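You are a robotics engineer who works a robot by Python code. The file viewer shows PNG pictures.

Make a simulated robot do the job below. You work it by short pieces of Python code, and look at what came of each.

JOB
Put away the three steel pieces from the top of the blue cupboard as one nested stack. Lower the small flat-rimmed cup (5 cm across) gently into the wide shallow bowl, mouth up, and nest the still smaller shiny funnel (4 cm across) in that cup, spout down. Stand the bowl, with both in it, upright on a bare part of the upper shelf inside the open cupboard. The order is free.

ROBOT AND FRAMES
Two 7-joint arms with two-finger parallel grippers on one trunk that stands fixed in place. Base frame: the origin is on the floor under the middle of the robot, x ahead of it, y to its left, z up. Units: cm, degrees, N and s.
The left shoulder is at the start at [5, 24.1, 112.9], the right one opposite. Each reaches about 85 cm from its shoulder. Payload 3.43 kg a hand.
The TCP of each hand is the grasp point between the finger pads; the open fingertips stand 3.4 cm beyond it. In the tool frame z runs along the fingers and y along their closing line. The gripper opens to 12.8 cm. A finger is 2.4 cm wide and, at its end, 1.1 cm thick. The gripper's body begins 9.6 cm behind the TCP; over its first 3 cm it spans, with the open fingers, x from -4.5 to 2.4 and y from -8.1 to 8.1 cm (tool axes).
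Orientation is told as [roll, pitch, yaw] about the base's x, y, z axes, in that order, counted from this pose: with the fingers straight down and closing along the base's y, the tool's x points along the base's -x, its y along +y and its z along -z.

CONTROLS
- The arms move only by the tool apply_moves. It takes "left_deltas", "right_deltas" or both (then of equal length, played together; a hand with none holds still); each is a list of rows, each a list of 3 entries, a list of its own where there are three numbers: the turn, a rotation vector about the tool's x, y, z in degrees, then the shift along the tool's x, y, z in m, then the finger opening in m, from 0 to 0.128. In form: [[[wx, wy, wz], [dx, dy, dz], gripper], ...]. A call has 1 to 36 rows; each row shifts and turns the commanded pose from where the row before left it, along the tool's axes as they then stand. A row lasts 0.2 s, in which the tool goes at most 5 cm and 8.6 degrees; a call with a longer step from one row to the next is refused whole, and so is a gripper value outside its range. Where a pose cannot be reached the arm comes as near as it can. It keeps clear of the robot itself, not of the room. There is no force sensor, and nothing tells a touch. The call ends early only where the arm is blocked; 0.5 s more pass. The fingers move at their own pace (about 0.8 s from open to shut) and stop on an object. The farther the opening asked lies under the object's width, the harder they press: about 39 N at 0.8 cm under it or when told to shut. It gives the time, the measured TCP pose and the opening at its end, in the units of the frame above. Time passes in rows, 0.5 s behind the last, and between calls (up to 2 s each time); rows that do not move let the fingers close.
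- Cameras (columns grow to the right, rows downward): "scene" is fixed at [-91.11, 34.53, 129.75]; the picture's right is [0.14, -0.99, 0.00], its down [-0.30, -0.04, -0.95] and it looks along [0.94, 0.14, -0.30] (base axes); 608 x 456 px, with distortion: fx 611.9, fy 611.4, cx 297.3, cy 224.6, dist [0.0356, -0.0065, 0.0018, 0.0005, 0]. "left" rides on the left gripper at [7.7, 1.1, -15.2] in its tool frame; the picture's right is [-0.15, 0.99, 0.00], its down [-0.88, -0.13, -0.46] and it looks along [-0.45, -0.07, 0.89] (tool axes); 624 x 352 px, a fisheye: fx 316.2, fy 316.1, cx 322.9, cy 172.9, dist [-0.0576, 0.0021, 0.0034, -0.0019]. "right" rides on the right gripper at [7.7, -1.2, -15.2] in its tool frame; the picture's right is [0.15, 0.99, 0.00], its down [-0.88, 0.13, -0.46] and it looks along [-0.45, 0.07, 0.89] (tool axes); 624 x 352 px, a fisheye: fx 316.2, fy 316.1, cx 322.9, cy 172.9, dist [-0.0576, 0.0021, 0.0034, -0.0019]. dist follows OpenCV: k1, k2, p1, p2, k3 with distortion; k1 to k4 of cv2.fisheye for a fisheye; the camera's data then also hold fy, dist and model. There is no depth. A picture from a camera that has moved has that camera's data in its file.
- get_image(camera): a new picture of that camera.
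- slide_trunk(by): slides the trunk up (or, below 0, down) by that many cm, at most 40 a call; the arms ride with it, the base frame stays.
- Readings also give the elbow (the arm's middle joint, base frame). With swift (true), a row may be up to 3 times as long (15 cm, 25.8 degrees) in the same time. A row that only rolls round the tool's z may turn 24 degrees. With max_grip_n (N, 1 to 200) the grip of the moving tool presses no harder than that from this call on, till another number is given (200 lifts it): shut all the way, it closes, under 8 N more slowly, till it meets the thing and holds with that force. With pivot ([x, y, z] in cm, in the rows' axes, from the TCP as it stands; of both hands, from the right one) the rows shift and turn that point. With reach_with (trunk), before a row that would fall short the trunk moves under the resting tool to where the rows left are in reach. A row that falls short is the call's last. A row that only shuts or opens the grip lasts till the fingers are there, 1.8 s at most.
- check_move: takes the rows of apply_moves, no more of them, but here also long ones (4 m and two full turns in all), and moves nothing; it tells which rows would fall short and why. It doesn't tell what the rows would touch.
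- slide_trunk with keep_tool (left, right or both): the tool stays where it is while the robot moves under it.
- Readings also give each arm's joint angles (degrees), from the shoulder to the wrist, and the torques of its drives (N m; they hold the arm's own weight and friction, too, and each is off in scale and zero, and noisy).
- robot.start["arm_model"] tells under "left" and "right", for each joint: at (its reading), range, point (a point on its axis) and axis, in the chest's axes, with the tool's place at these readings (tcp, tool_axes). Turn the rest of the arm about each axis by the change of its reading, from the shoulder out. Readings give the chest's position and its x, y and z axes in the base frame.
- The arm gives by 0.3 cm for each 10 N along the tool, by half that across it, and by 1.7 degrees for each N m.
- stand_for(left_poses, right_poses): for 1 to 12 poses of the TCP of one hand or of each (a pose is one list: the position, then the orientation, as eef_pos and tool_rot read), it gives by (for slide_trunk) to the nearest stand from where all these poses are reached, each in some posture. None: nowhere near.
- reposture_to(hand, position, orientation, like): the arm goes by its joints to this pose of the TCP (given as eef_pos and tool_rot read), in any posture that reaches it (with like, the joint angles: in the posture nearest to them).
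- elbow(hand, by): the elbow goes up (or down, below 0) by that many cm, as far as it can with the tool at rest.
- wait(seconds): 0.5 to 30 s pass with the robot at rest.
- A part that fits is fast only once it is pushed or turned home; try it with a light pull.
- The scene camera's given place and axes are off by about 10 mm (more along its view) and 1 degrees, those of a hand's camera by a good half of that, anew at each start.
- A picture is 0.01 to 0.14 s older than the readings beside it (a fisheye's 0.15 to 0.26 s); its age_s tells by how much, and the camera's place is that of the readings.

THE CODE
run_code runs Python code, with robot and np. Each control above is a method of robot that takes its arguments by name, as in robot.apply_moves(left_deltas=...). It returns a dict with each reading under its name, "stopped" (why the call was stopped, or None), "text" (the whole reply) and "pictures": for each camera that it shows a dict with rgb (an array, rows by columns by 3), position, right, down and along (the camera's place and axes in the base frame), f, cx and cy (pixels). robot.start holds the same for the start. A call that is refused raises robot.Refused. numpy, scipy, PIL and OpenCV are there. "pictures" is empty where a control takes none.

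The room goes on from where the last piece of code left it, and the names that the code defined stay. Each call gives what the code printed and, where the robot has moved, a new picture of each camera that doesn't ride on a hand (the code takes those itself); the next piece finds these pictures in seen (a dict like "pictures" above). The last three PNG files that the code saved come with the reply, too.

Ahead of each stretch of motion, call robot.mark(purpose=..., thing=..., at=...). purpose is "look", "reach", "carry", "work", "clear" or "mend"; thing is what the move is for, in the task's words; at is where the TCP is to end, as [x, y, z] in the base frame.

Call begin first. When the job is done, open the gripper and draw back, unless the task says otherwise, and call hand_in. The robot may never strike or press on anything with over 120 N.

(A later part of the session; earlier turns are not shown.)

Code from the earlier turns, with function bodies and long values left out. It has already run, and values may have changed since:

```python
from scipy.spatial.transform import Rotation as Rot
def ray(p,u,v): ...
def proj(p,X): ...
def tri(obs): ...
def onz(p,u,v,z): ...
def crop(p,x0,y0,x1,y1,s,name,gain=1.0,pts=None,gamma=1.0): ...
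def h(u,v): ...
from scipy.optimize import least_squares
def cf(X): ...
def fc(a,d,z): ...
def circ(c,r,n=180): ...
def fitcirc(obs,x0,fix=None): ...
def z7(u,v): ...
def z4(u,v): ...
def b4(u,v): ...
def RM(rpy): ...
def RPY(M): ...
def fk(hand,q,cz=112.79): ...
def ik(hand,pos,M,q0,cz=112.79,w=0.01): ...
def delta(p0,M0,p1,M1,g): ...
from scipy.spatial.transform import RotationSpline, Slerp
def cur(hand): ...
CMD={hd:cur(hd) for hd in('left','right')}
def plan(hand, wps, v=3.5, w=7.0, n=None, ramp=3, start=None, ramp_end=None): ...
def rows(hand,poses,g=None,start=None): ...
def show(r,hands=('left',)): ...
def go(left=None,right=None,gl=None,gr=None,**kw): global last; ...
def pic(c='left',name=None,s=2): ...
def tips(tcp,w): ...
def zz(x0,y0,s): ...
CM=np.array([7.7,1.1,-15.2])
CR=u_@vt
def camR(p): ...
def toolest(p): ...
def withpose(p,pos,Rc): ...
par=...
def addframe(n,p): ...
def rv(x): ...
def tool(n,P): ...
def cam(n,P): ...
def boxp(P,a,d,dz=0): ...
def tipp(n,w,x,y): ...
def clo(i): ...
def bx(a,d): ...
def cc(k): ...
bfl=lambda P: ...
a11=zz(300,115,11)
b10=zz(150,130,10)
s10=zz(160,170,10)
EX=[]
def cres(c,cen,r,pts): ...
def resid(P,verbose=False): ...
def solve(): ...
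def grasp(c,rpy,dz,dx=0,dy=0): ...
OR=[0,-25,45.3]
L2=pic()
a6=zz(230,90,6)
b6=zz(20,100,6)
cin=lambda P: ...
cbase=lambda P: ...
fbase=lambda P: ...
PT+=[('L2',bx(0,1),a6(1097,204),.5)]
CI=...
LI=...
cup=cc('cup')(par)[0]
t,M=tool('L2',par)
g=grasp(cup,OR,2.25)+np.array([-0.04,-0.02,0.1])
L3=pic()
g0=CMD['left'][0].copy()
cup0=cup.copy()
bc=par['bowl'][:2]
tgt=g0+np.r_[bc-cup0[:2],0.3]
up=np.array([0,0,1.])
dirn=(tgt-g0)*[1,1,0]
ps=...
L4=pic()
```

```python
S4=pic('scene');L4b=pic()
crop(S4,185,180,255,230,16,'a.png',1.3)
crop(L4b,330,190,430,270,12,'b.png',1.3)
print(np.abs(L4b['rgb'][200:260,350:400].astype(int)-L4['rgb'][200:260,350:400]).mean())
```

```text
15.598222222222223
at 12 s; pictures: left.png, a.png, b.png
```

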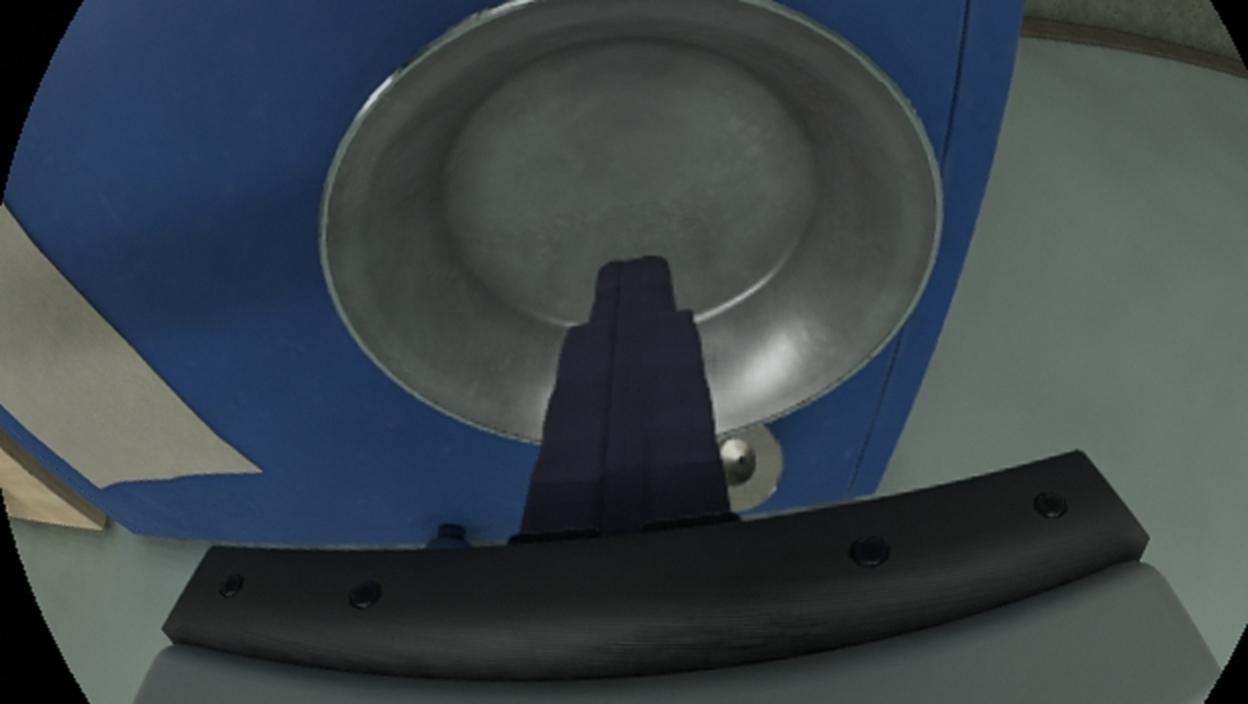

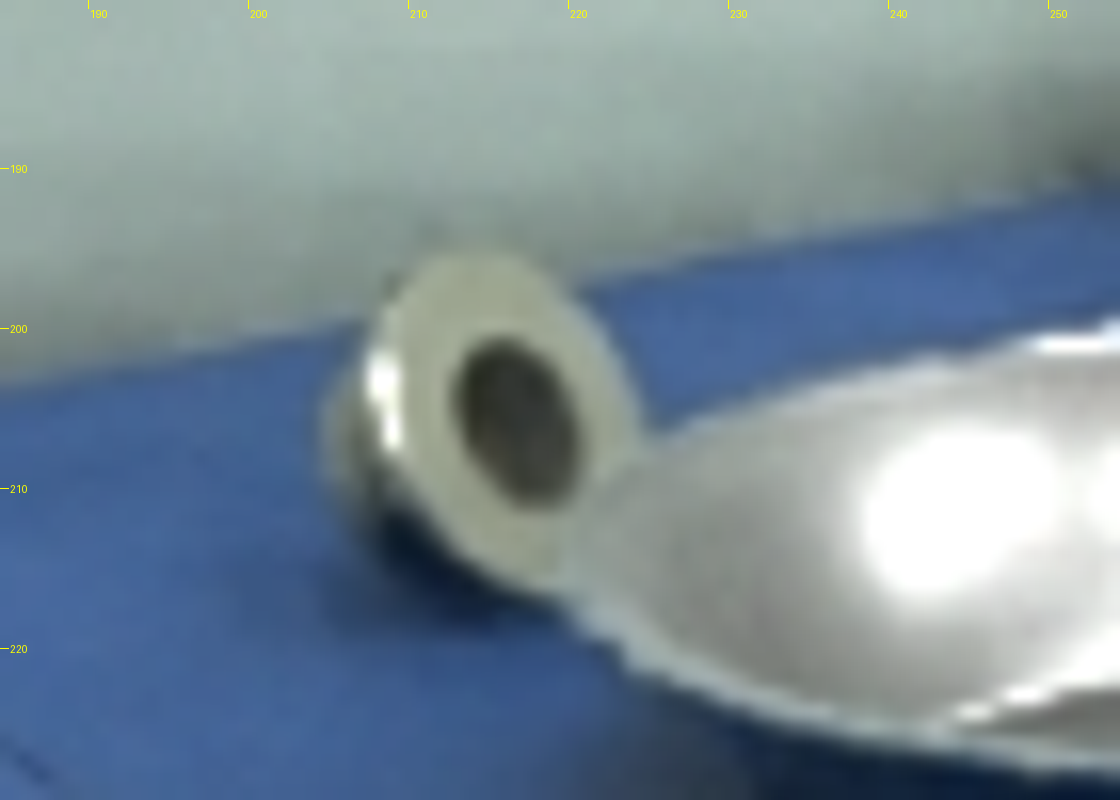

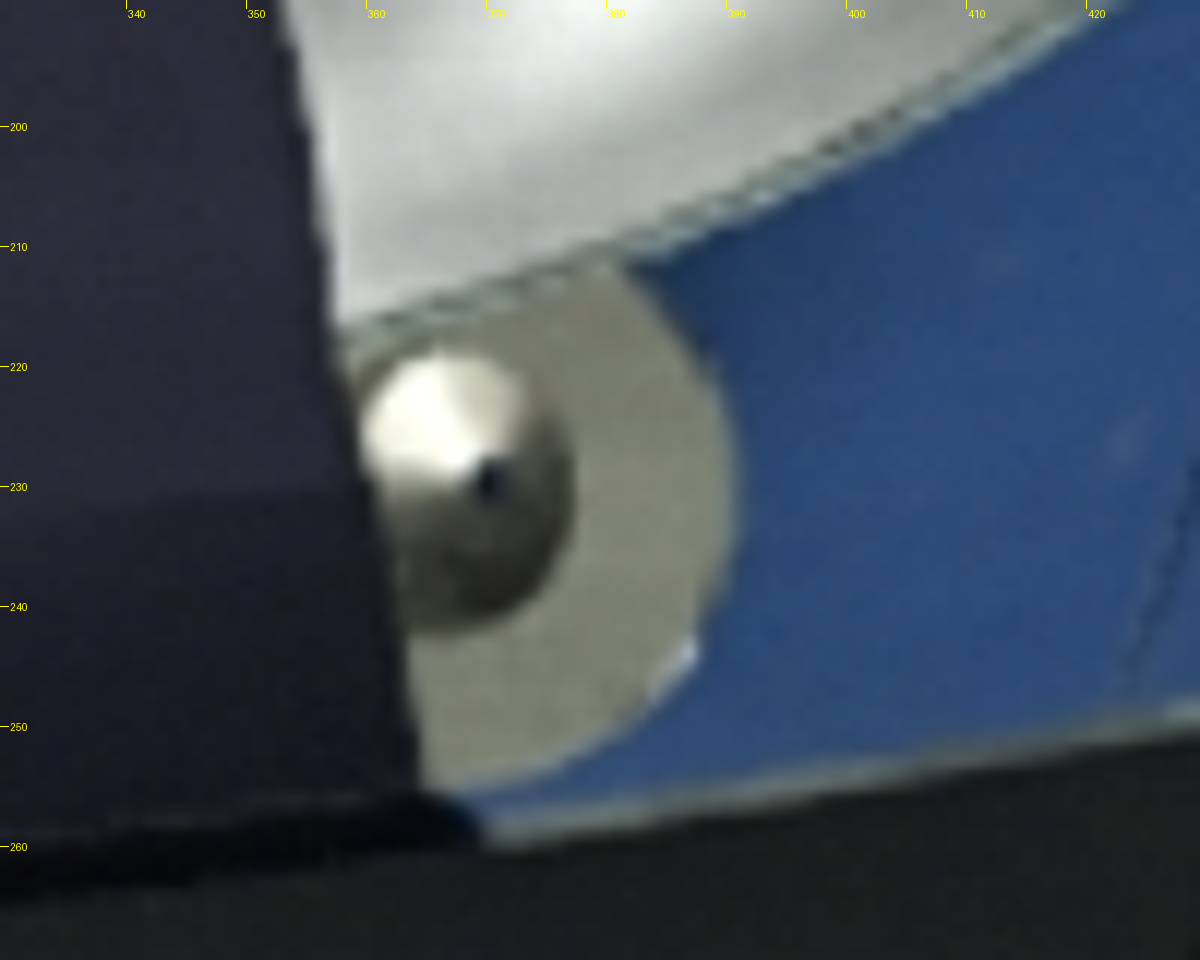

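```python
addframe('L4',L4b)
b12=zz(330,190,12);s16=zz(185,180,16)
PT+=[('L3',bx(0,1),h(865,279),.6),('L4',clo(0),h(263,471),.7),('L4',clo(3),h(100,489),.8),('L4',bx(1,1),h(133,533),1.)]
CI+=[('L4',cc('bowl'),[h(319,230),h(943,205),h(400,388),h(540,443),h(800,408),h(900,331),h(880,65),h(400,67),h(520,1),h(770,1)],.7),
('L4',bfl,[h(445,190),h(630,40),h(813,185),h(560,323),h(730,303)],1.2),
('L3',cc('fun'),[h(77,380),h(95,368),h(146,405),h(130,420),h(100,408)],.8)]
LI+=[('L4',bx(0,0),bx(0,1),[h(1023,5),h(990,200),h(920,385)],.8),('L3',bx(0,0),bx(0,1),[h(899,3),h(884,160)],.7)]
solve()
def circ3(c,n,r,k=120):
    n=np.array(n)/np.linalg.norm(n);a=np.cross(n,[0.3,0.1,1]) if abs(n[2])<0.8 else np.cross(n,[1,0,0]);a/=np.linalg.norm(a);b=np.cross(n,a)
    t=np.linspace(0,2*np.pi,k,endpoint=False);return np.array(c)+r*(np.outer(np.cos(t),a)+np.outer(np.sin(t),b))
def cres3(c,cen,n,r,pts):
    q=proj(c,circ3(cen,n,r,240));out=[]
    for u in np.array(pts):
        i=np.argmin(((q-u)**2).sum(1));a,b,m=q[i-1],q[(i+1)%240],q[i];t=(b-a)/np.linalg.norm(b-a);out.append(t[0]*(u[1]-m[1])-t[1]*(u[0]-m[0]))
    return np.array(out)
def nv(az,el): az,el=np.radians([az,el]);return np.array([np.cos(az)*np.cos(el),np.sin(az)*np.cos(el),np.sin(el)])
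cS,c4,c3=cam('S',par),cam('L4',par),cam('L3',par)
def f(x):
    n=nv(x[3],x[4])
    return np.r_[cres3(cS,x[:3],n,2.62,[s16(470,250),s16(385,330),s16(400,470),s16(470,560),s16(540,592),s16(640,410),s16(570,290)]),
      cres3(cS,x[:3],n,1.28,[s16(495,335),s16(452,385),s16(540,511),s16(581,450),s16(480,470),s16(560,375)]),
      cres3(c4,x[:3],n,2.62,[b12(625,268),b12(715,380),b12(742,490),b12(700,645),b12(600,742),b12(450,787)]),
      cres3(c4,x[:3],n,1.28,[b12(450,347),b12(577,480),b12(440,636),b12(540,590),b12(370,385)])]
s=least_squares(f,[35,72,92,235,28]);print(s.x,np.round(s.fun,1),cf(s.x[:3]));lying=s.x
def f3(x):
    n=np.array([x[3],x[4],1]);return np.r_[cres3(c3,x[:3],n,2.62,[a6(256,345),a6(798,340),a6(540,172),a6(520,541),a6(350,500),a6(720,478),a6(720,215),a6(340,232)]),cres3(c3,x[:3],n,1.28,[a6(396,375),a6(661,365),a6(535,286),a6(525,466)])]
s=least_squares(f3,[40.3,82.1,91.8,0,0]);t,M=tool('L3',par);print(s.x,np.round(s.fun,1),M.T@(s.x[:3]-t))
```

```text
pt S [324. 195.] [-1.22 -0.07]
pt L1 [381. 121.] [-1.46 -0.67]
pt L1 [384. 153.] [-1.09  2.42]
pt S [261. 107.] [-1.88 -0.19]
ci L1 [126.  -0.] [-0.55 -1.71  0.63  1.82 -1.13 -0.91]
ci L1 [190.  -0.] [0.16 1.08 0.78]
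ci L4 [159. 115.] [ 0.15 -0.2   1.18 -0.57  0.11  0.85  0.9   0.39 -0.72 -0.24]
li L1 [-0.46 -1.58  1.19]
li L [ 2.7   1.41 -0.09]
li L4 [ 0.32 -4.04 -0.11]
mt [-0.29  0.14  0.24] +- [0.05 0.05 0.08]
mr [-0.58  0.04  0.11] +- [0.1  0.12 0.12]
St [-0.24  0.29  0.98] +- [0.37 0.34 0.26]
Sr [-0.3   0.69  0.36] +- [0.12 0.11 0.15]
Rt [-0.38  0.07  0.18] +- [0.33 0.28 0.31]
Rr [ 0.72  0.44 -0.1 ] +- [0.32 0.34 0.22]
box [  4.68  57.58 -44.91  74.79  44.88  89.82] +- [0.1  0.09 0.13 0.3  0.13 0.1 ]
bowl [25.6  58.61  4.27  9.74] +- [0.08 0.06 0.07 0.03]
bfl [0.37 6.5 ] +- [0.11 0.04]
cup [40.19 81.96  2.07  2.62] +- [0.12 0.11 0.1  0.02]
fun [56.56 65.26  2.58  2.1 ] +- [0.16 0.09 0.06 0.03]
cl [56.33 50.5  39.19 30.53 59.24 13.69 76.52 33.84] +- [0.18 0.13 0.16 0.12 0.3  0.19 0.35 0.21]
cin [1.28] +- [0.02]
cb [1.67] +- [0.08]
fb [1.04] +- [0.06]
[ 34.32  71.57  92.39 250.05  29.4 ] [-0.2 -0.3  0.2  0.1 -0.4 -0.1  0.3  0.1 -0.1  0.1 -0.3 -0.1  0.2 -0.5
  0.2  0.5  0.1 -0.5 -0.3  0.1 -0.4 -0.3 -0.7 -1.3] [10.77 31.39 92.39]
[40.05 81.81 92.07  0.   -0.  ] [ 0.3 -0.3  0.1 -0.1 -0.7 -0.2  0.6 -0.  -0.1 -0.1 -0.6  0.8] [0.34 0.03 1.77]
at 12 s; pictures: none, as the robot has not moved
```

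```python
OC=[0,-45,70]
c=lying[:3].copy()
pre=grasp(c,OC,1.8+5.5)
ps=plan('left',[([26.6,59.8,99.8],[0,-30,52]),([30.3,64,100],[0,-41,65]),(pre,OC)],v=2.5,w=5)
n=len(ps)
gl=[0.0,0.02,0.045]+[0.075]*(n-3)
test=rows('left',ps,gl)+[delta(pre,RM(OC),grasp(c,OC,1.8),RM(OC),.07),delta(grasp(c,OC,1.8),RM(OC),grasp([30,65,99],[0,15.6,70],1.8),RM([0,15.6,70]),.07),delta(grasp([30,65,99],[0,15.6,70],1.8),RM([0,15.6,70]),grasp([25.6,58.6,92.3],[0,15.6,70],1.8),RM([0,15.6,70]),.07)]
print(robot.check_move(left_deltas=test)['text'])
print(min(min((p+M@np.array([x,0,3.4]))[2] for x in(-1.2,1.2)) for p,M in ps[2:-2]))
robot.mark(purpose='mend',thing='small flat-rimmed cup',at=[float(x) for x in grasp(c,OC,1.8)])
r=go(left=ps,gl=gl,max_grip_n=200)
L5=pic()
crop(L5,230,70,430,200,6,'a.png',1.3)
```

```text
every row is in reach
95.44580615941534
left rows 10 pos err [ 0.22  0.14 -0.1 ] rot err [-0.14 -0.1  -0.14]
t 14.4 stopped None
left [32.77, 66.86, 97.45] [-0.2, -44.9, 70.0] w 7.48 q [100.0, -6.5, 94.8, 118.1, 119.2, 51.3, 123.9] elbow [35.63, 22.45, 117.93] tq [11.54, -0.05, -6.66, -0.37, 0.59, -0.4, -0.18]
chest [-0.0, 0.02, 112.77]
at 14 s; pictures: scene, left.png, a.png
```

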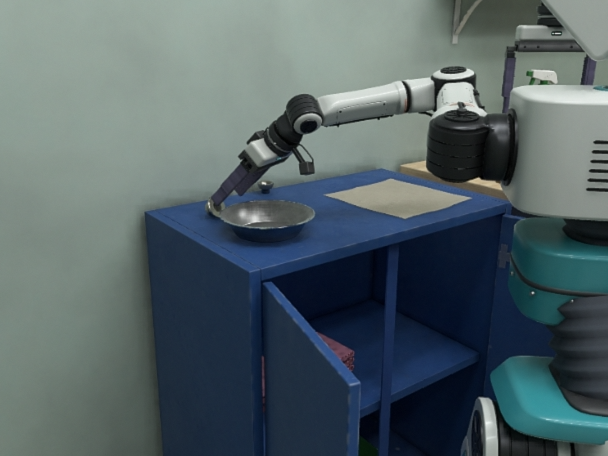

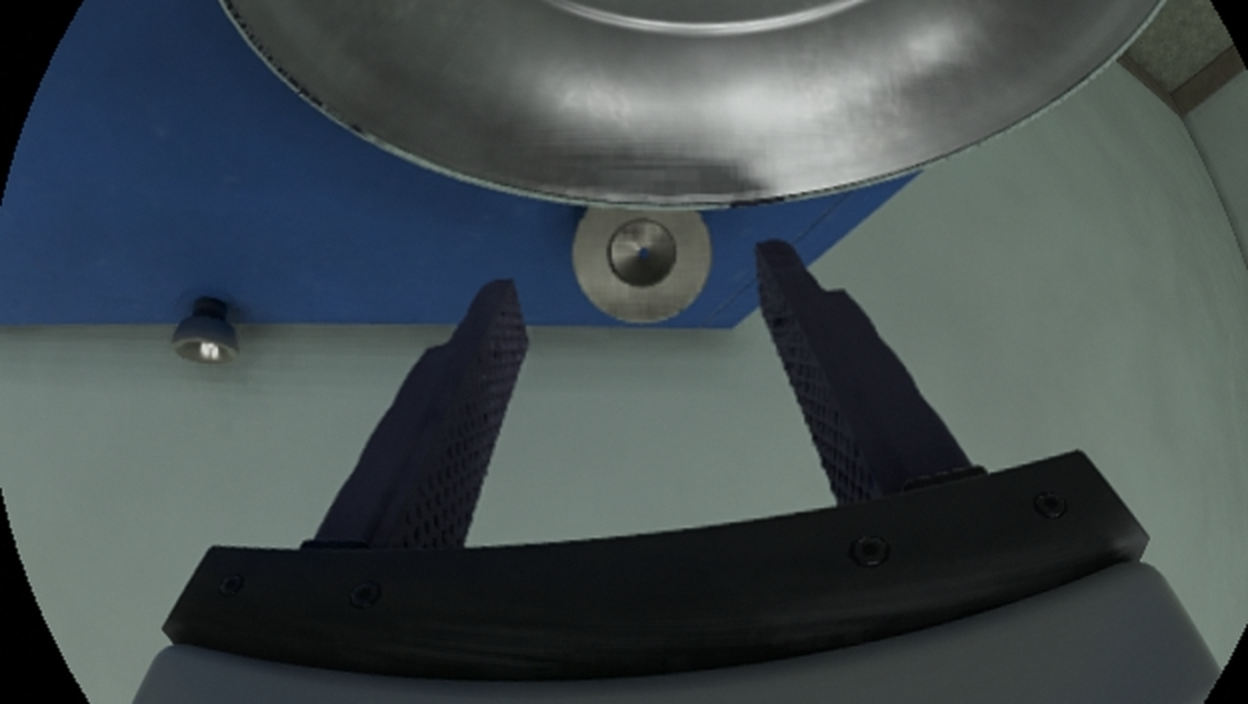

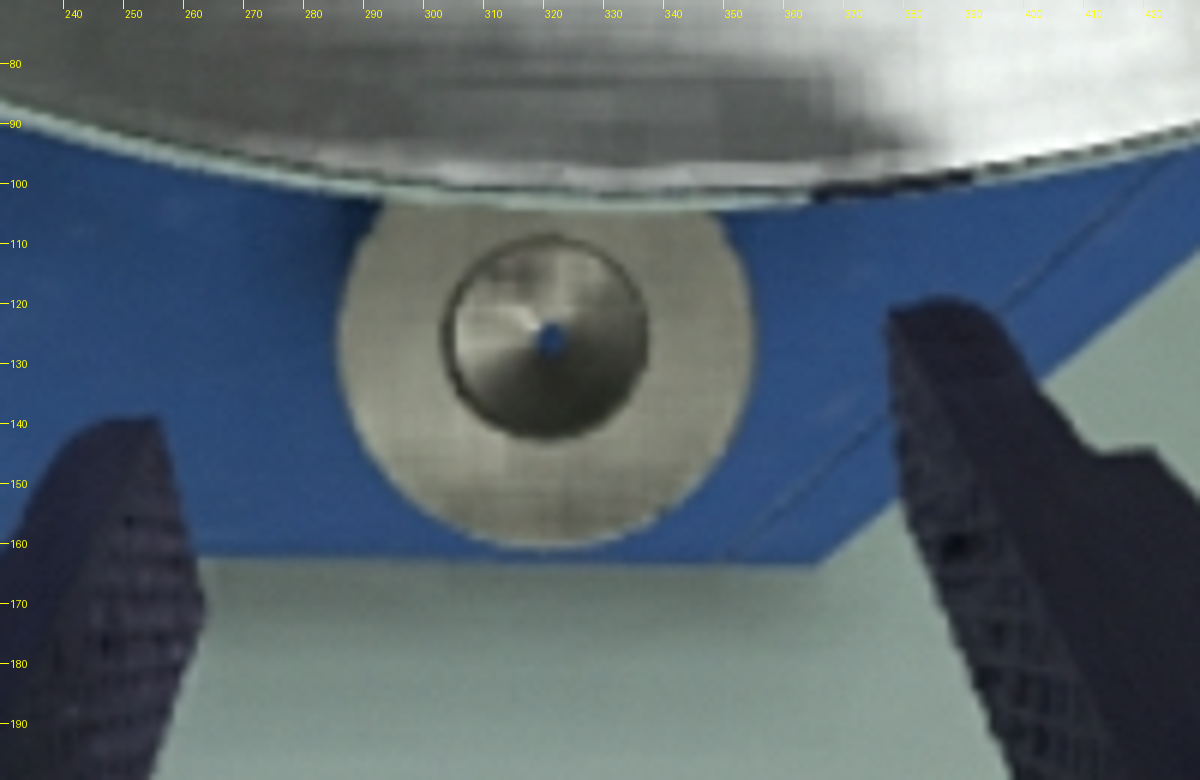

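```python
addframe('L5',L5)
a5=zz(230,70,6)
PT+=[('L5',bx(0,1),a5(818,566),.5),('L5',tipp('L5',7.48,1,-1),a5(158,415),1),('L5',tipp('L5',7.48,-1,-1),a5(207,612),1),('L5',tipp('L5',7.48,1,1),a5(884,312),1)]
CI+=[('L5',cc('bowl'),[h(220,2),h(320,113),a5(0,116),a5(300,189),a5(620,213),a5(900,197),a5(1200,143),h(1100,73),h(1164,2)],.8)]
LI+=[('L5',bx(0,1),bx(1,1),[a5(250,558),a5(700,563),h(20,325),h(350,323)],.6),('L5',bx(0,0),bx(0,1),[a5(1100,332),a5(1195,250)],.7)]
LI[:]=[l for l in LI if l[0] not in('L4',)]+[('L4',bx(0,0),bx(0,1),[h(1023,5),h(920,385)],.8)]
par['ly']=lying.copy();par['hd']=np.array([1.9])
def exly(P):
    x=P['ly'];n=nv(x[3],x[4]);r=P['cup'][3];ri=P['cin'][0];cS,c4,c5_=cam('S',P),cam('L4',P),cam('L5',P)
    return np.r_[cres3(cS,x[:3],n,r,[s16(470,250),s16(385,330),s16(400,470),s16(470,560),s16(540,592),s16(640,410),s16(570,290)])/.6,
      cres3(cS,x[:3],n,ri,[s16(495,335),s16(452,385),s16(540,511),s16(581,450),s16(480,470),s16(560,375)])/.6,
      cres3(c4,x[:3],n,r,[b12(625,268),b12(715,380),b12(742,490),b12(700,645),b12(600,742),b12(450,787)])/.5,
      cres3(c4,x[:3],n,ri,[b12(450,347),b12(577,480),b12(440,636),b12(540,590)])/.5,
      cres3(c5_,x[:3],n,r,[a5(336,340),a5(756,340),a5(547,549),a5(400,489),a5(695,489),a5(722,222),a5(372,222)])/.4,
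      cres3(c5_,x[:3],n,ri,[a5(440,337),a5(650,337),a5(547,232),a5(547,441)])/.4,
      (proj(c5_,x[:3]-n*P['hd'][0])[0]-a5(551,338))/.3,(proj(c4,x[:3]-n*P['hd'][0])[0]-b12(490,478))/.4,(P['hd'][0]-1.9)/.2]
EX.append(exly)
solve()
lying=par['ly'].copy();t,M=tool('L5',par);print(M.T@(lying[:3]-t),M.T@nv(*lying[3:]))
```

```text
pt S [324. 195.] [-1.27 -0.07]
pt L1 [381. 121.] [-1.24 -0.68]
pt L1 [384. 153.] [-0.89  2.51]
pt S [199. 156.] [ 1.28 -0.12]
pt S [261. 107.] [-1.8  -0.28]
ci L1 [126.  -0.] [-0.51 -1.66  0.68  1.82 -1.18 -0.85]
ci L1 [190.  -0.] [0.24 1.14 0.8 ]
ci L4 [159. 115.] [ 0.16 -0.28  1.13 -0.63  0.06  0.79  0.83  0.42 -0.71 -0.29]
li L1 [-0.47 -1.55  1.14]
li L [ 2.71  1.44 -0.03]
mt [-0.3   0.12  0.3 ] +- [0.04 0.05 0.07]
mr [-0.6   0.04  0.08] +- [0.09 0.1  0.1 ]
St [-0.41  0.22  1.08] +- [0.36 0.33 0.27]
Sr [-0.33  0.74  0.39] +- [0.11 0.11 0.15]
Rt [-0.33  0.04  0.23] +- [0.32 0.27 0.31]
Rr [ 0.65  0.44 -0.09] +- [0.32 0.33 0.21]
box [  4.71  57.58 -44.86  74.95  44.94  89.71] +- [0.09 0.09 0.12 0.28 0.12 0.08]
bowl [25.62 58.63  4.31  9.74] +- [0.06 0.05 0.06 0.03]
bfl [0.41 6.5 ] +- [0.1  0.04]
cup [40.23 82.    2.1   2.62] +- [0.09 0.09 0.09 0.01]
fun [56.65 65.3   2.6   2.11] +- [0.13 0.08 0.06 0.03]
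cl [56.43 50.53 39.26 30.53 59.4  13.65 76.67 33.84] +- [0.16 0.12 0.14 0.12 0.28 0.19 0.32 0.2 ]
cin [1.28] +- [0.01]
cb [1.66] +- [0.07]
fb [1.03] +- [0.06]
ly [ 34.4   71.62  92.25 249.1   26.92] +- [0.07 0.08 0.08 1.07 0.89]
hd [1.7] +- [0.17]
[0.06 0.16 7.32] [ 0.31  0.01 -0.95]
at 14 s; pictures: none, as the robot has not moved
```

```python
OC=[0,-45,69.2]
c=lying[:3].copy()
g=grasp(c,OC,1.8)-np.array([0.1,0.07,-0.05])
r=go(left=plan('left',[(g,OC)],v=1.6,ramp=2),gl=0.064)
r=go(left=[CMD['left']],gl=0.0,max_grip_n=4)
L6=pic()
crop(L6,230,90,430,220,6,'a.png',1.3)
```

```text
left rows 6 pos err [ 0.08  0.09 -0.01] rot err [-0.28  0.11  0.2 ]
t 16.0 stopped None
left [33.93, 70.45, 93.57] [0.0, -44.7, 69.4] w 6.38 q [95.1, 0.3, 98.6, 109.4, 124.7, 49.1, 123.4] elbow [35.7, 26.23, 115.18] tq [11.83, -0.22, -7.0, -0.22, 0.57, -0.36, -0.13]
chest [-0.0, 0.03, 112.77]
left rows 1 pos err [ 0.07  0.08 -0.02] rot err [-0.28  0.11  0.2 ]
t 18.3 stopped None
left [33.92, 70.44, 93.56] [0.0, -44.7, 69.4] w 5.12 q [95.0, 0.3, 98.6, 109.4, 124.8, 49.1, 123.4] elbow [35.7, 26.23, 115.18] tq [11.97, -0.28, -6.83, 0.23, 0.5, -0.35, -0.13]
chest [-0.0, 0.02, 112.77]
at 18 s; pictures: scene, left.png, a.png
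```

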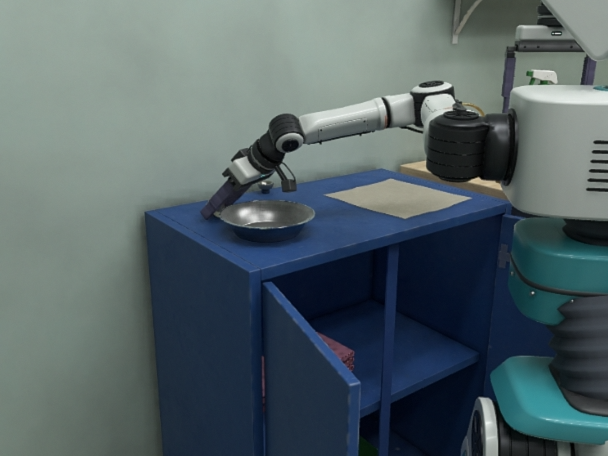

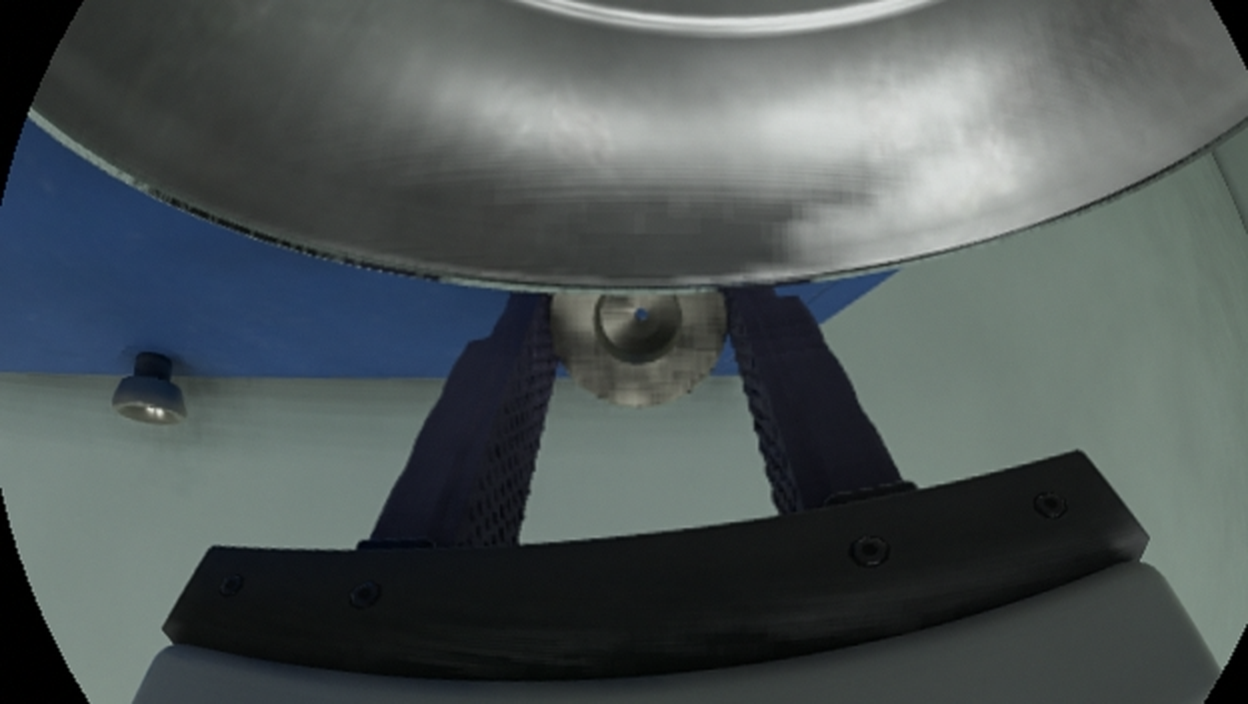

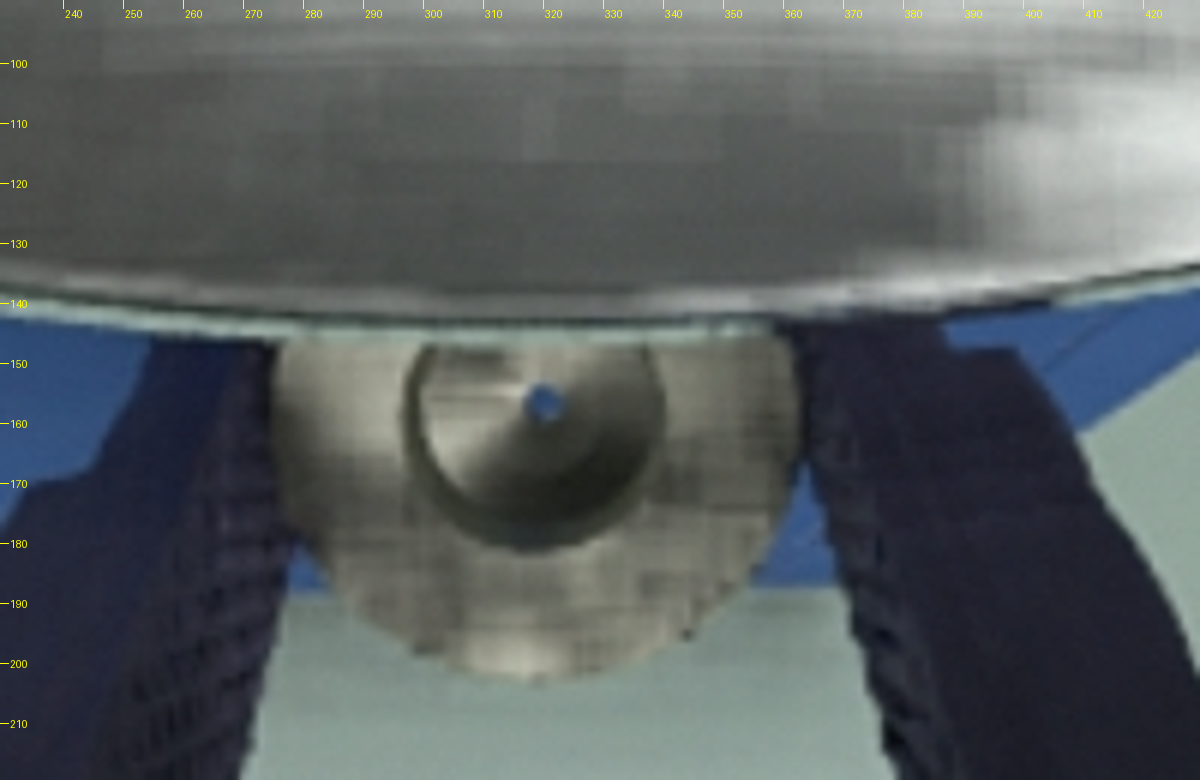

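```python
gp=np.array([0,0,1.85])
c0=CMD['left'][0]+CMD['left'][1]@gp
def about(cpos,rpy): M=RM(rpy);return (np.array(cpos)-M@gp,M)
ps=[]
N=7
for i in range(1,N+1):
    u=(1-np.cos(np.pi*i/N))/2
    ps.append(about(c0+up*1.2*min(1,(i/4)),[0,-45+30*u,69.2]))
robot.mark(purpose='mend',thing='small flat-rimmed cup',at=[float(x) for x in ps[-1][0]])
r=go(left=ps)
L7=pic()
crop(L7,230,90,430,220,6,'a.png',1.3)
```

```text
left rows 7 pos err [-0.01 -0.06 -0.08] rot err [-0.1  -0.27  0.12]
t 20.2 stopped None
left [34.14, 71.08, 95.18] [-0.3, -15.0, 69.4] w 5.07 q [103.8, 17.6, 92.7, 79.3, 83.1, 72.4, 151.9] elbow [33.09, 35.53, 119.9] tq [12.95, -2.72, -6.63, -0.76, 0.27, -0.34, -0.17]
chest [0.01, 0.03, 112.77]
at 20 s; pictures: scene, left.png, a.png
```

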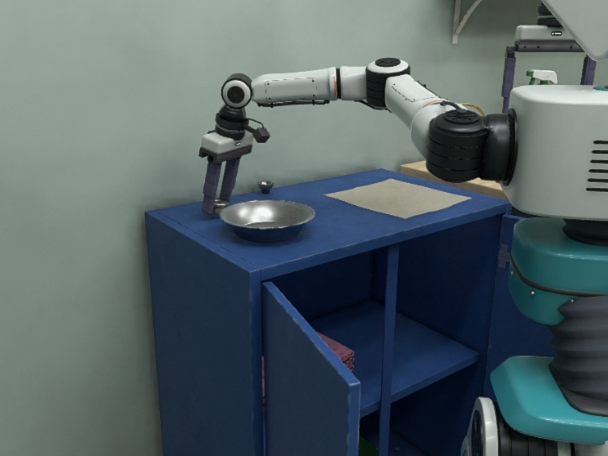

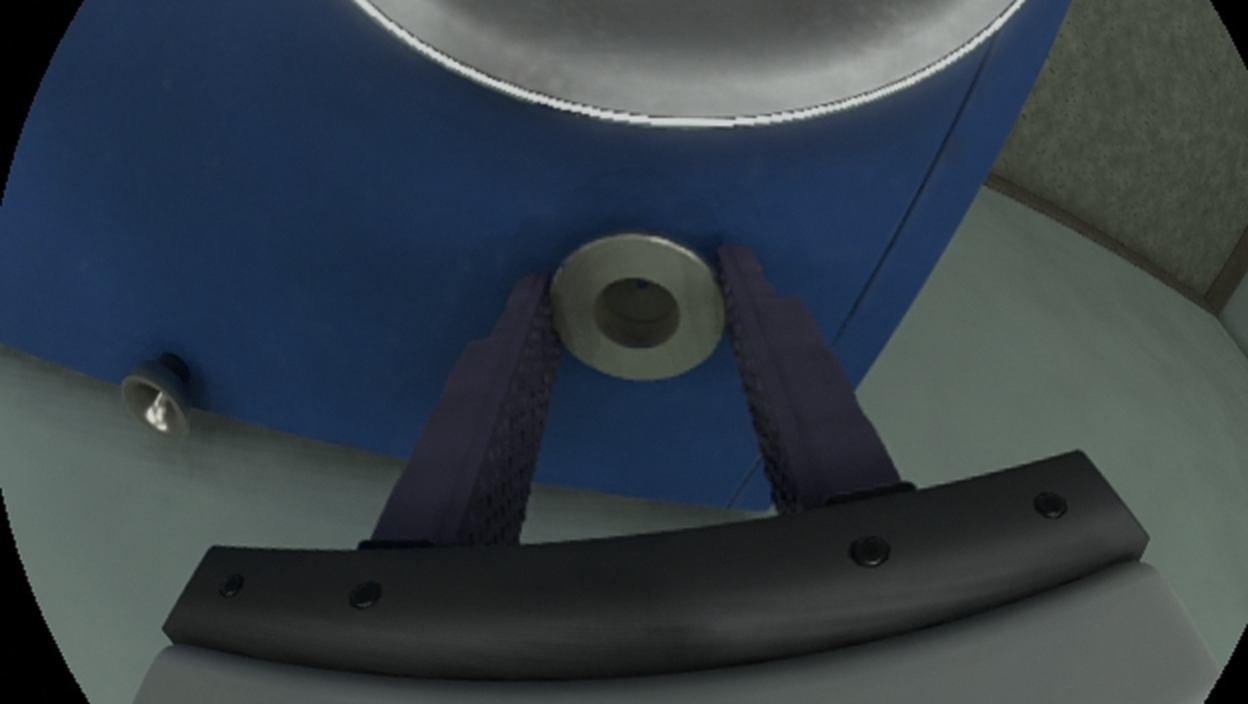

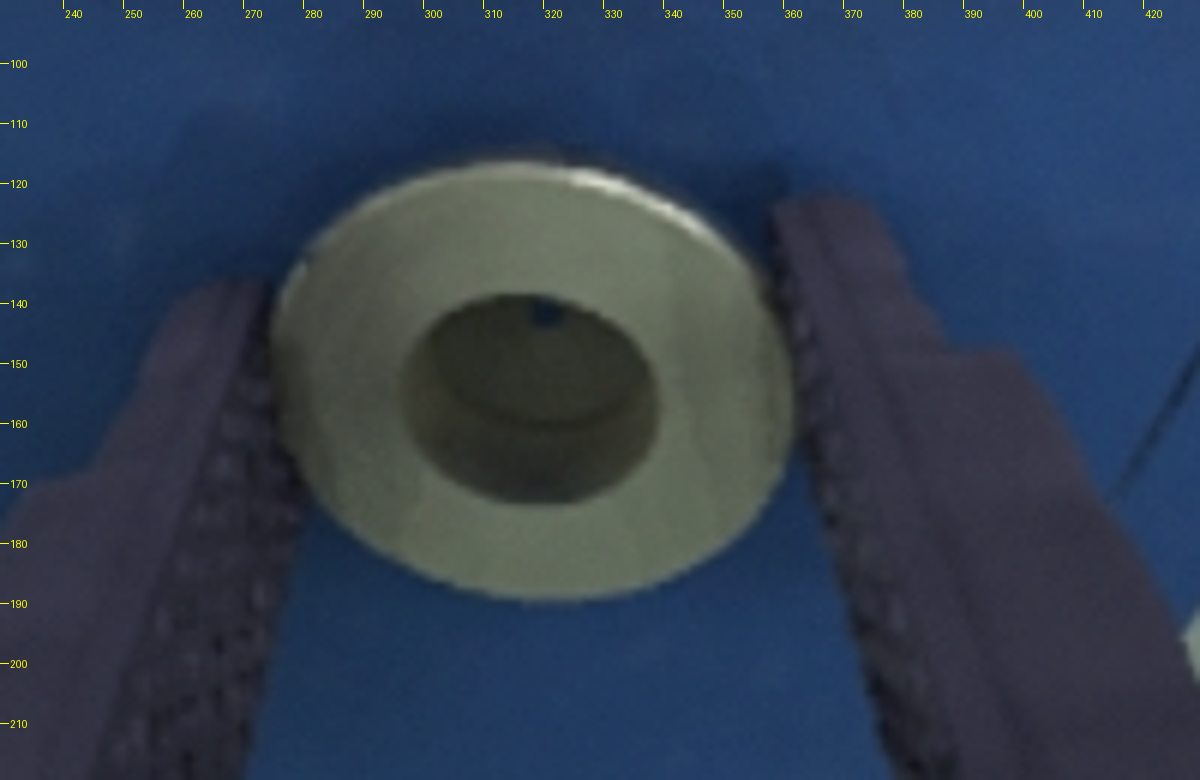

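```python
r=robot.get_image(camera='left');print({k:v for k,v in r.items() if k not in('pictures',)})
L7b=r['pictures']['left'];L7b['tcp']=cur('left')
crop(L7b,230,90,430,220,6,'a.png',1.3)
def livecam(p):
    t,M=toolest(p);return withpose(p,t+M@(CM+par['mt']),M@rv(par['mr'])@CR),t,M
def fitcup(p,outer,inner,hole=None,x0=None):
    c,t,M=livecam(p)
    def f(x):
        n=np.array([x[3],x[4],1]);n/=np.linalg.norm(n)
        o=np.r_[cres3(c,x[:3],n,2.6,outer),cres3(c,x[:3],n,1.27,inner)]
        if hole is not None:o=np.r_[o,proj(c,x[:3]-n*1.75)[0]-hole]
        return o
    s=least_squares(f,np.r_[t+M@gp if x0 is None else x0,0,0]);n=np.array([s.x[3],s.x[4],1]);n/=np.linalg.norm(n)
    print('centre',s.x[:3],'n',n,'in tool',M.T@(s.x[:3]-t),M.T@n,'res',np.round(s.fun,1));return s.x
x=fitcup(L7,[a6(271,350),a6(795,410),a6(520,161),a6(550,603),a6(350,530),a6(730,535),a6(715,230),a6(345,220)],[a6(399,385),a6(661,410),a6(520,292),a6(540,506)],a6(546,313))
x=fitcup(L6,[a6(272,400),a6(803,400),a6(535,683),a6(350,603),a6(740,590)],[a6(401,410),a6(665,410),a6(530,551)],a6(543,402),x0=None) if False else None
```

```text
{'stopped': None, 'text': 'taken', 'taken': ''}
centre [34.39 71.69 93.  ] n [ 0.06 -0.14  0.99] in tool [-0.07 -0.03  2.14] [-0.15 -0.11 -0.98] res [ 0.1  0.   0.2 -0.3 -0.4 -0.5  0.4  0.1  0.6  0.3 -0.7  0.3 -0.2 -0.5]
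at 20 s; pictures: a.png
```

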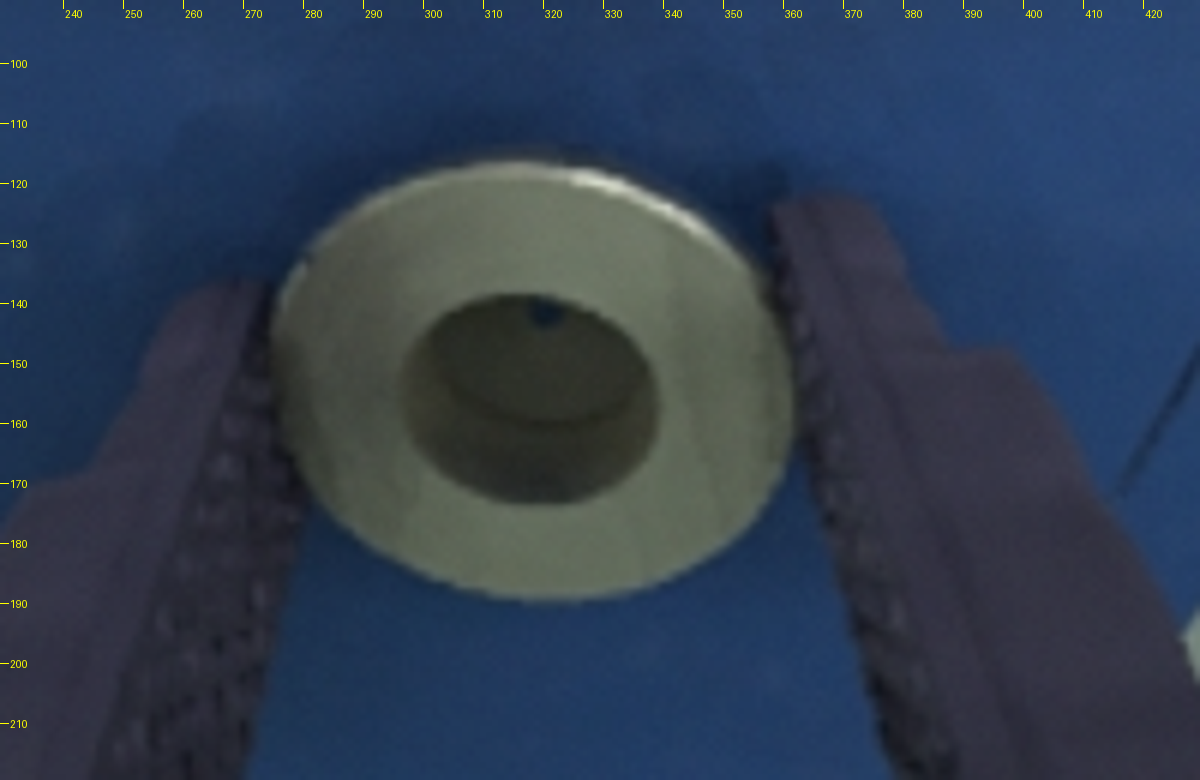

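```python
r=robot.wait(seconds=0.6);last=r;show(r)
L7c=pic()
crop(L7c,230,90,430,220,6,'a.png',1.3)
```

```text
t 20.8 stopped None
left [34.17, 71.1, 95.23] [0.1, -14.9, 69.2] w 5.07 q [103.7, 17.7, 92.5, 78.8, 82.6, 72.8, 152.4] elbow [33.48, 35.18, 119.36] tq [12.44, -2.14, -6.83, -1.2, 0.16, -0.29, -0.14]
chest [0.01, 0.04, 112.77]
at 21 s; pictures: scene, left.png, a.png
```

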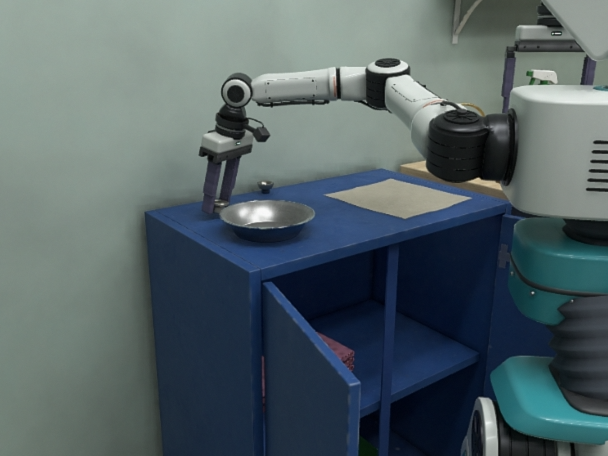

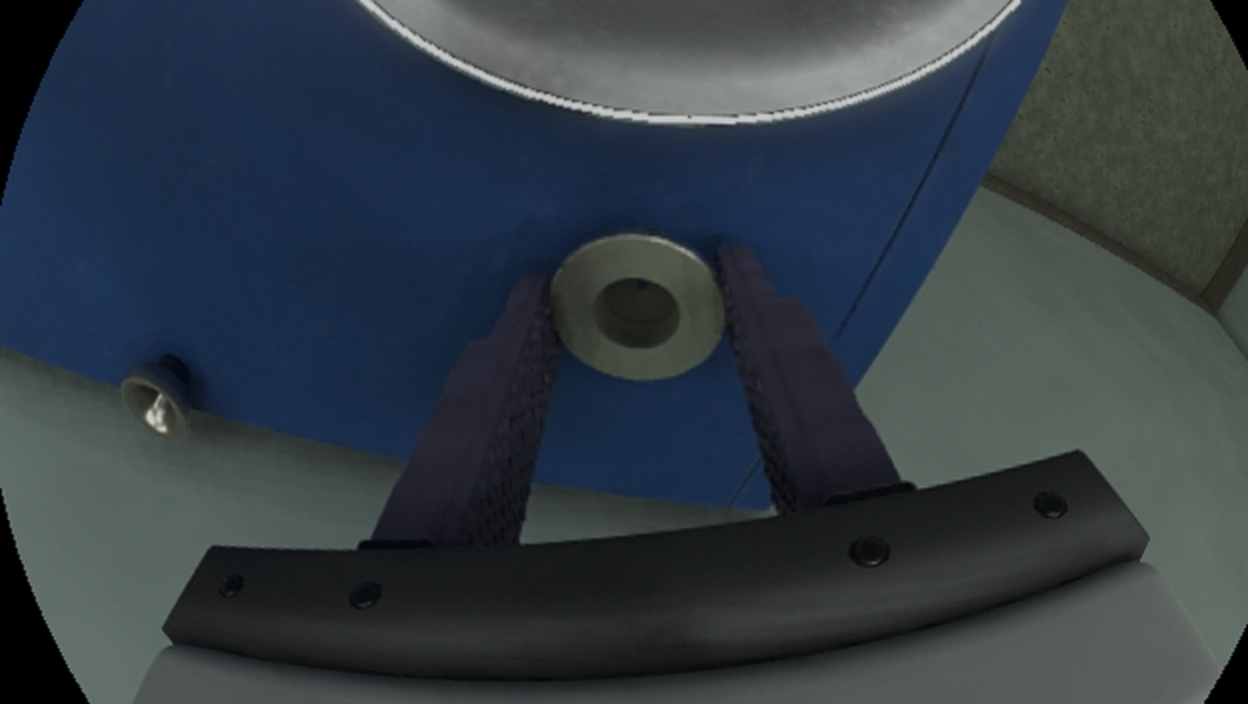

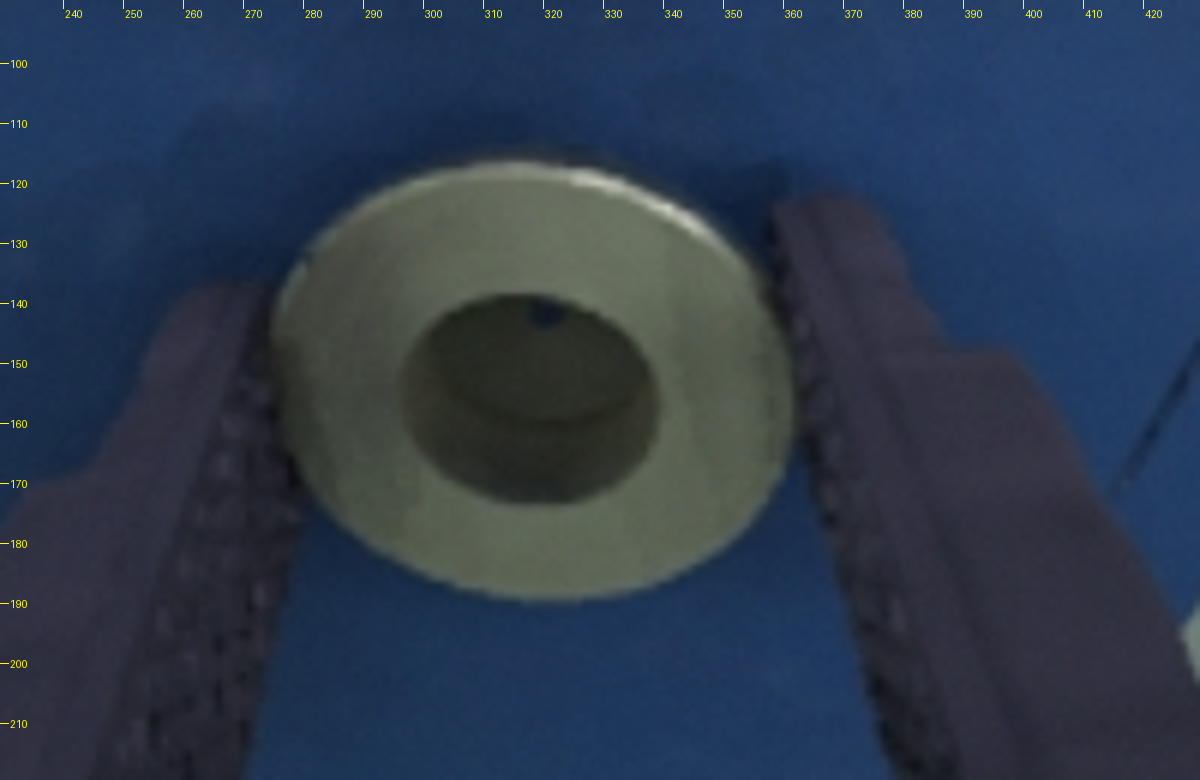

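```python
n0=np.array([0.06,-0.14,0.99]);n0/=np.linalg.norm(n0)
M1=Rot.from_rotvec(np.cross(n0,up)*0.9).as_matrix()@CMD['left'][1];print(RPY(M1))
gp=np.array([-0.05,0,2.05])
c0=CMD['left'][0]+CMD['left'][1]@gp
bc=par['bowl'][:2];c1=np.r_[bc,93.5];dv=(c1-c0)*[1,1,0]
sl=Slerp([0,1],Rot.from_matrix([CMD['left'][1],M1]))
def wp(f,z,u): M=sl(u).as_matrix();c=c0+f*dv;c[2]=z;return (c-M@gp,M)
ps=plan('left',[wp(0.03,95.2,.15),wp(0.17,97.3,.35),wp(0.42,97.9,.6),wp(0.68,97.3,.8),wp(0.92,95.3,.95),wp(1,93.5,1)],v=1.6,ramp=4)
print(robot.check_move(left_deltas=rows('left',ps))['text'])
robot.mark(purpose='carry',thing='small flat-rimmed cup',at=[float(x) for x in ps[-1][0]-1.2*up])
r=go(left=ps)
L8=pic()
crop(L8,230,90,430,220,6,'a.png',1.3)
```

```text
[-5.51 -9.3  70.36]
every row is in reach
left rows 17 pos err [ 0.    0.11 -0.17] rot err [-0.22 -0.02  0.02]
t 24.5 stopped None
left [25.31, 58.45, 95.34] [-5.6, -9.1, 70.4] w 5.07 q [111.2, 4.5, 91.6, 114.6, 82.5, 76.6, 130.7] elbow [34.13, 28.38, 123.75] tq [10.23, -1.79, -6.23, -1.77, 0.26, -0.02, -0.13]
chest [-0.08, -0.04, 112.95]
at 25 s; pictures: scene, left.png, a.png
```

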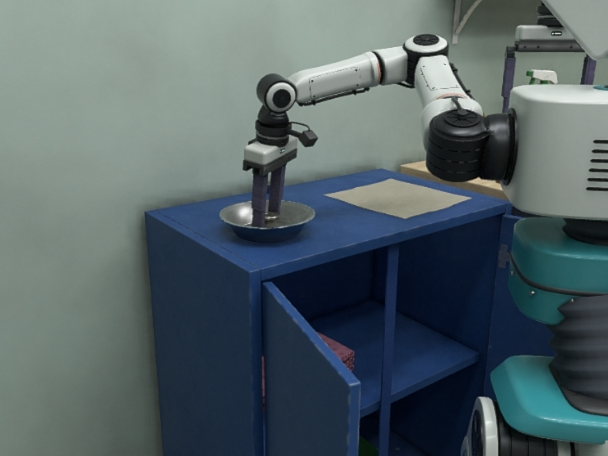

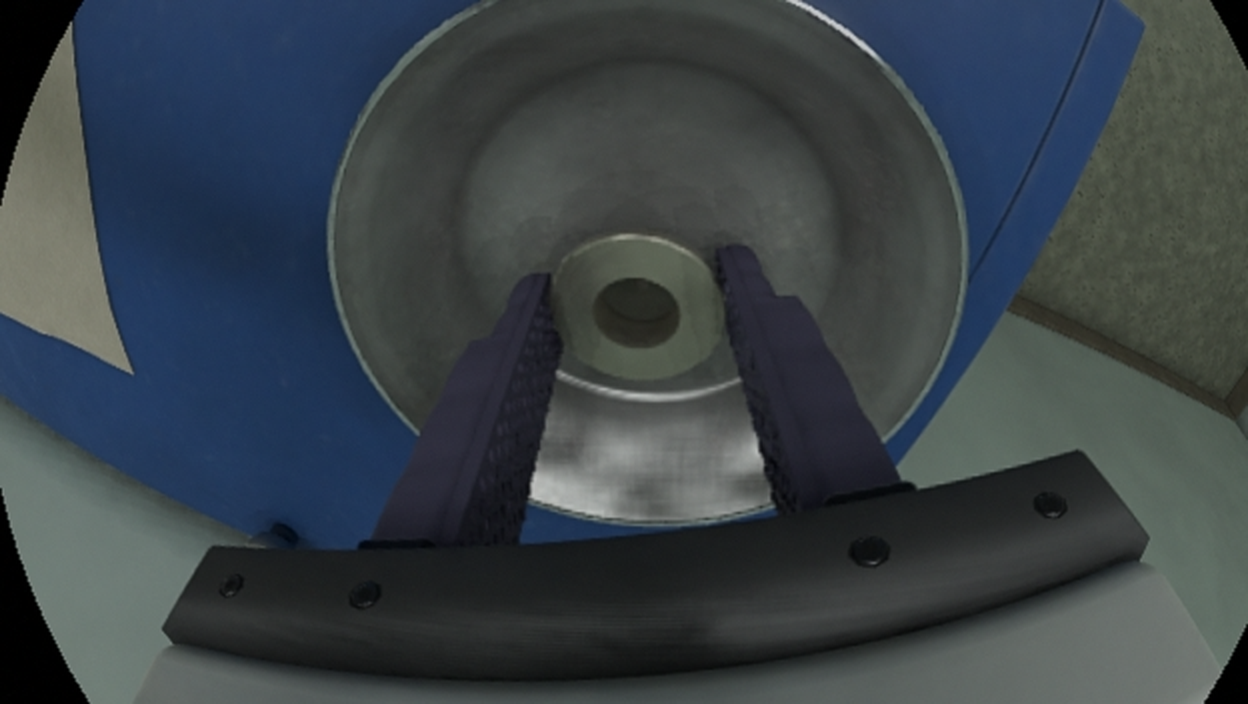

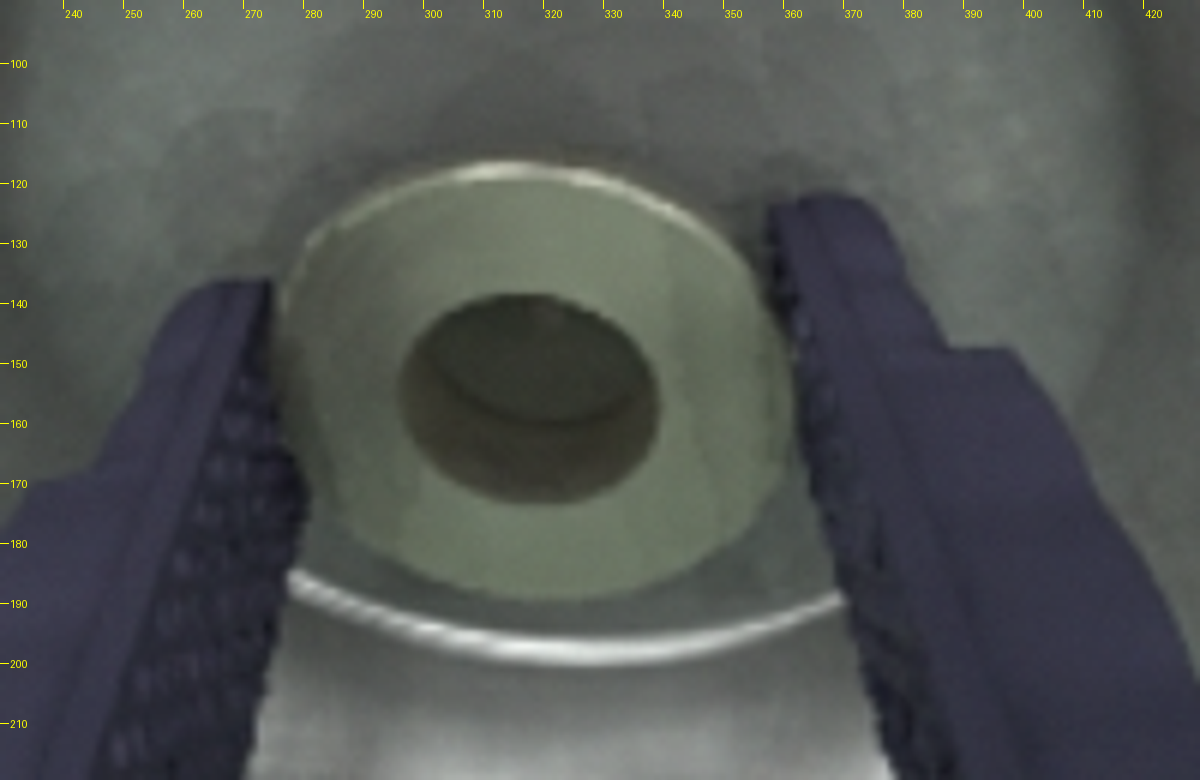

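```python
addframe('L8',L8)
p,M=CMD['left']
r=go(left=plan('left',[(p-1.35*up,M)],v=0.45,ramp=2))
L9=pic()
crop(L9,230,90,430,220,6,'a.png',1.3)
```

```text
left rows 5 pos err [ 0.08 -0.06  0.02] rot err [-0.06  0.14 -0.04]
t 25.8 stopped None
left [25.39, 58.28, 94.18] [-5.4, -9.2, 70.3] w 5.07 q [110.1, 4.6, 93.2, 115.2, 84.3, 75.3, 130.1] elbow [33.81, 28.94, 123.22] tq [9.67, -2.35, -4.6, -0.46, 0.03, 0.38, -0.07]
chest [-0.11, -0.06, 112.96]
at 26 s; pictures: scene, left.png, a.png
```

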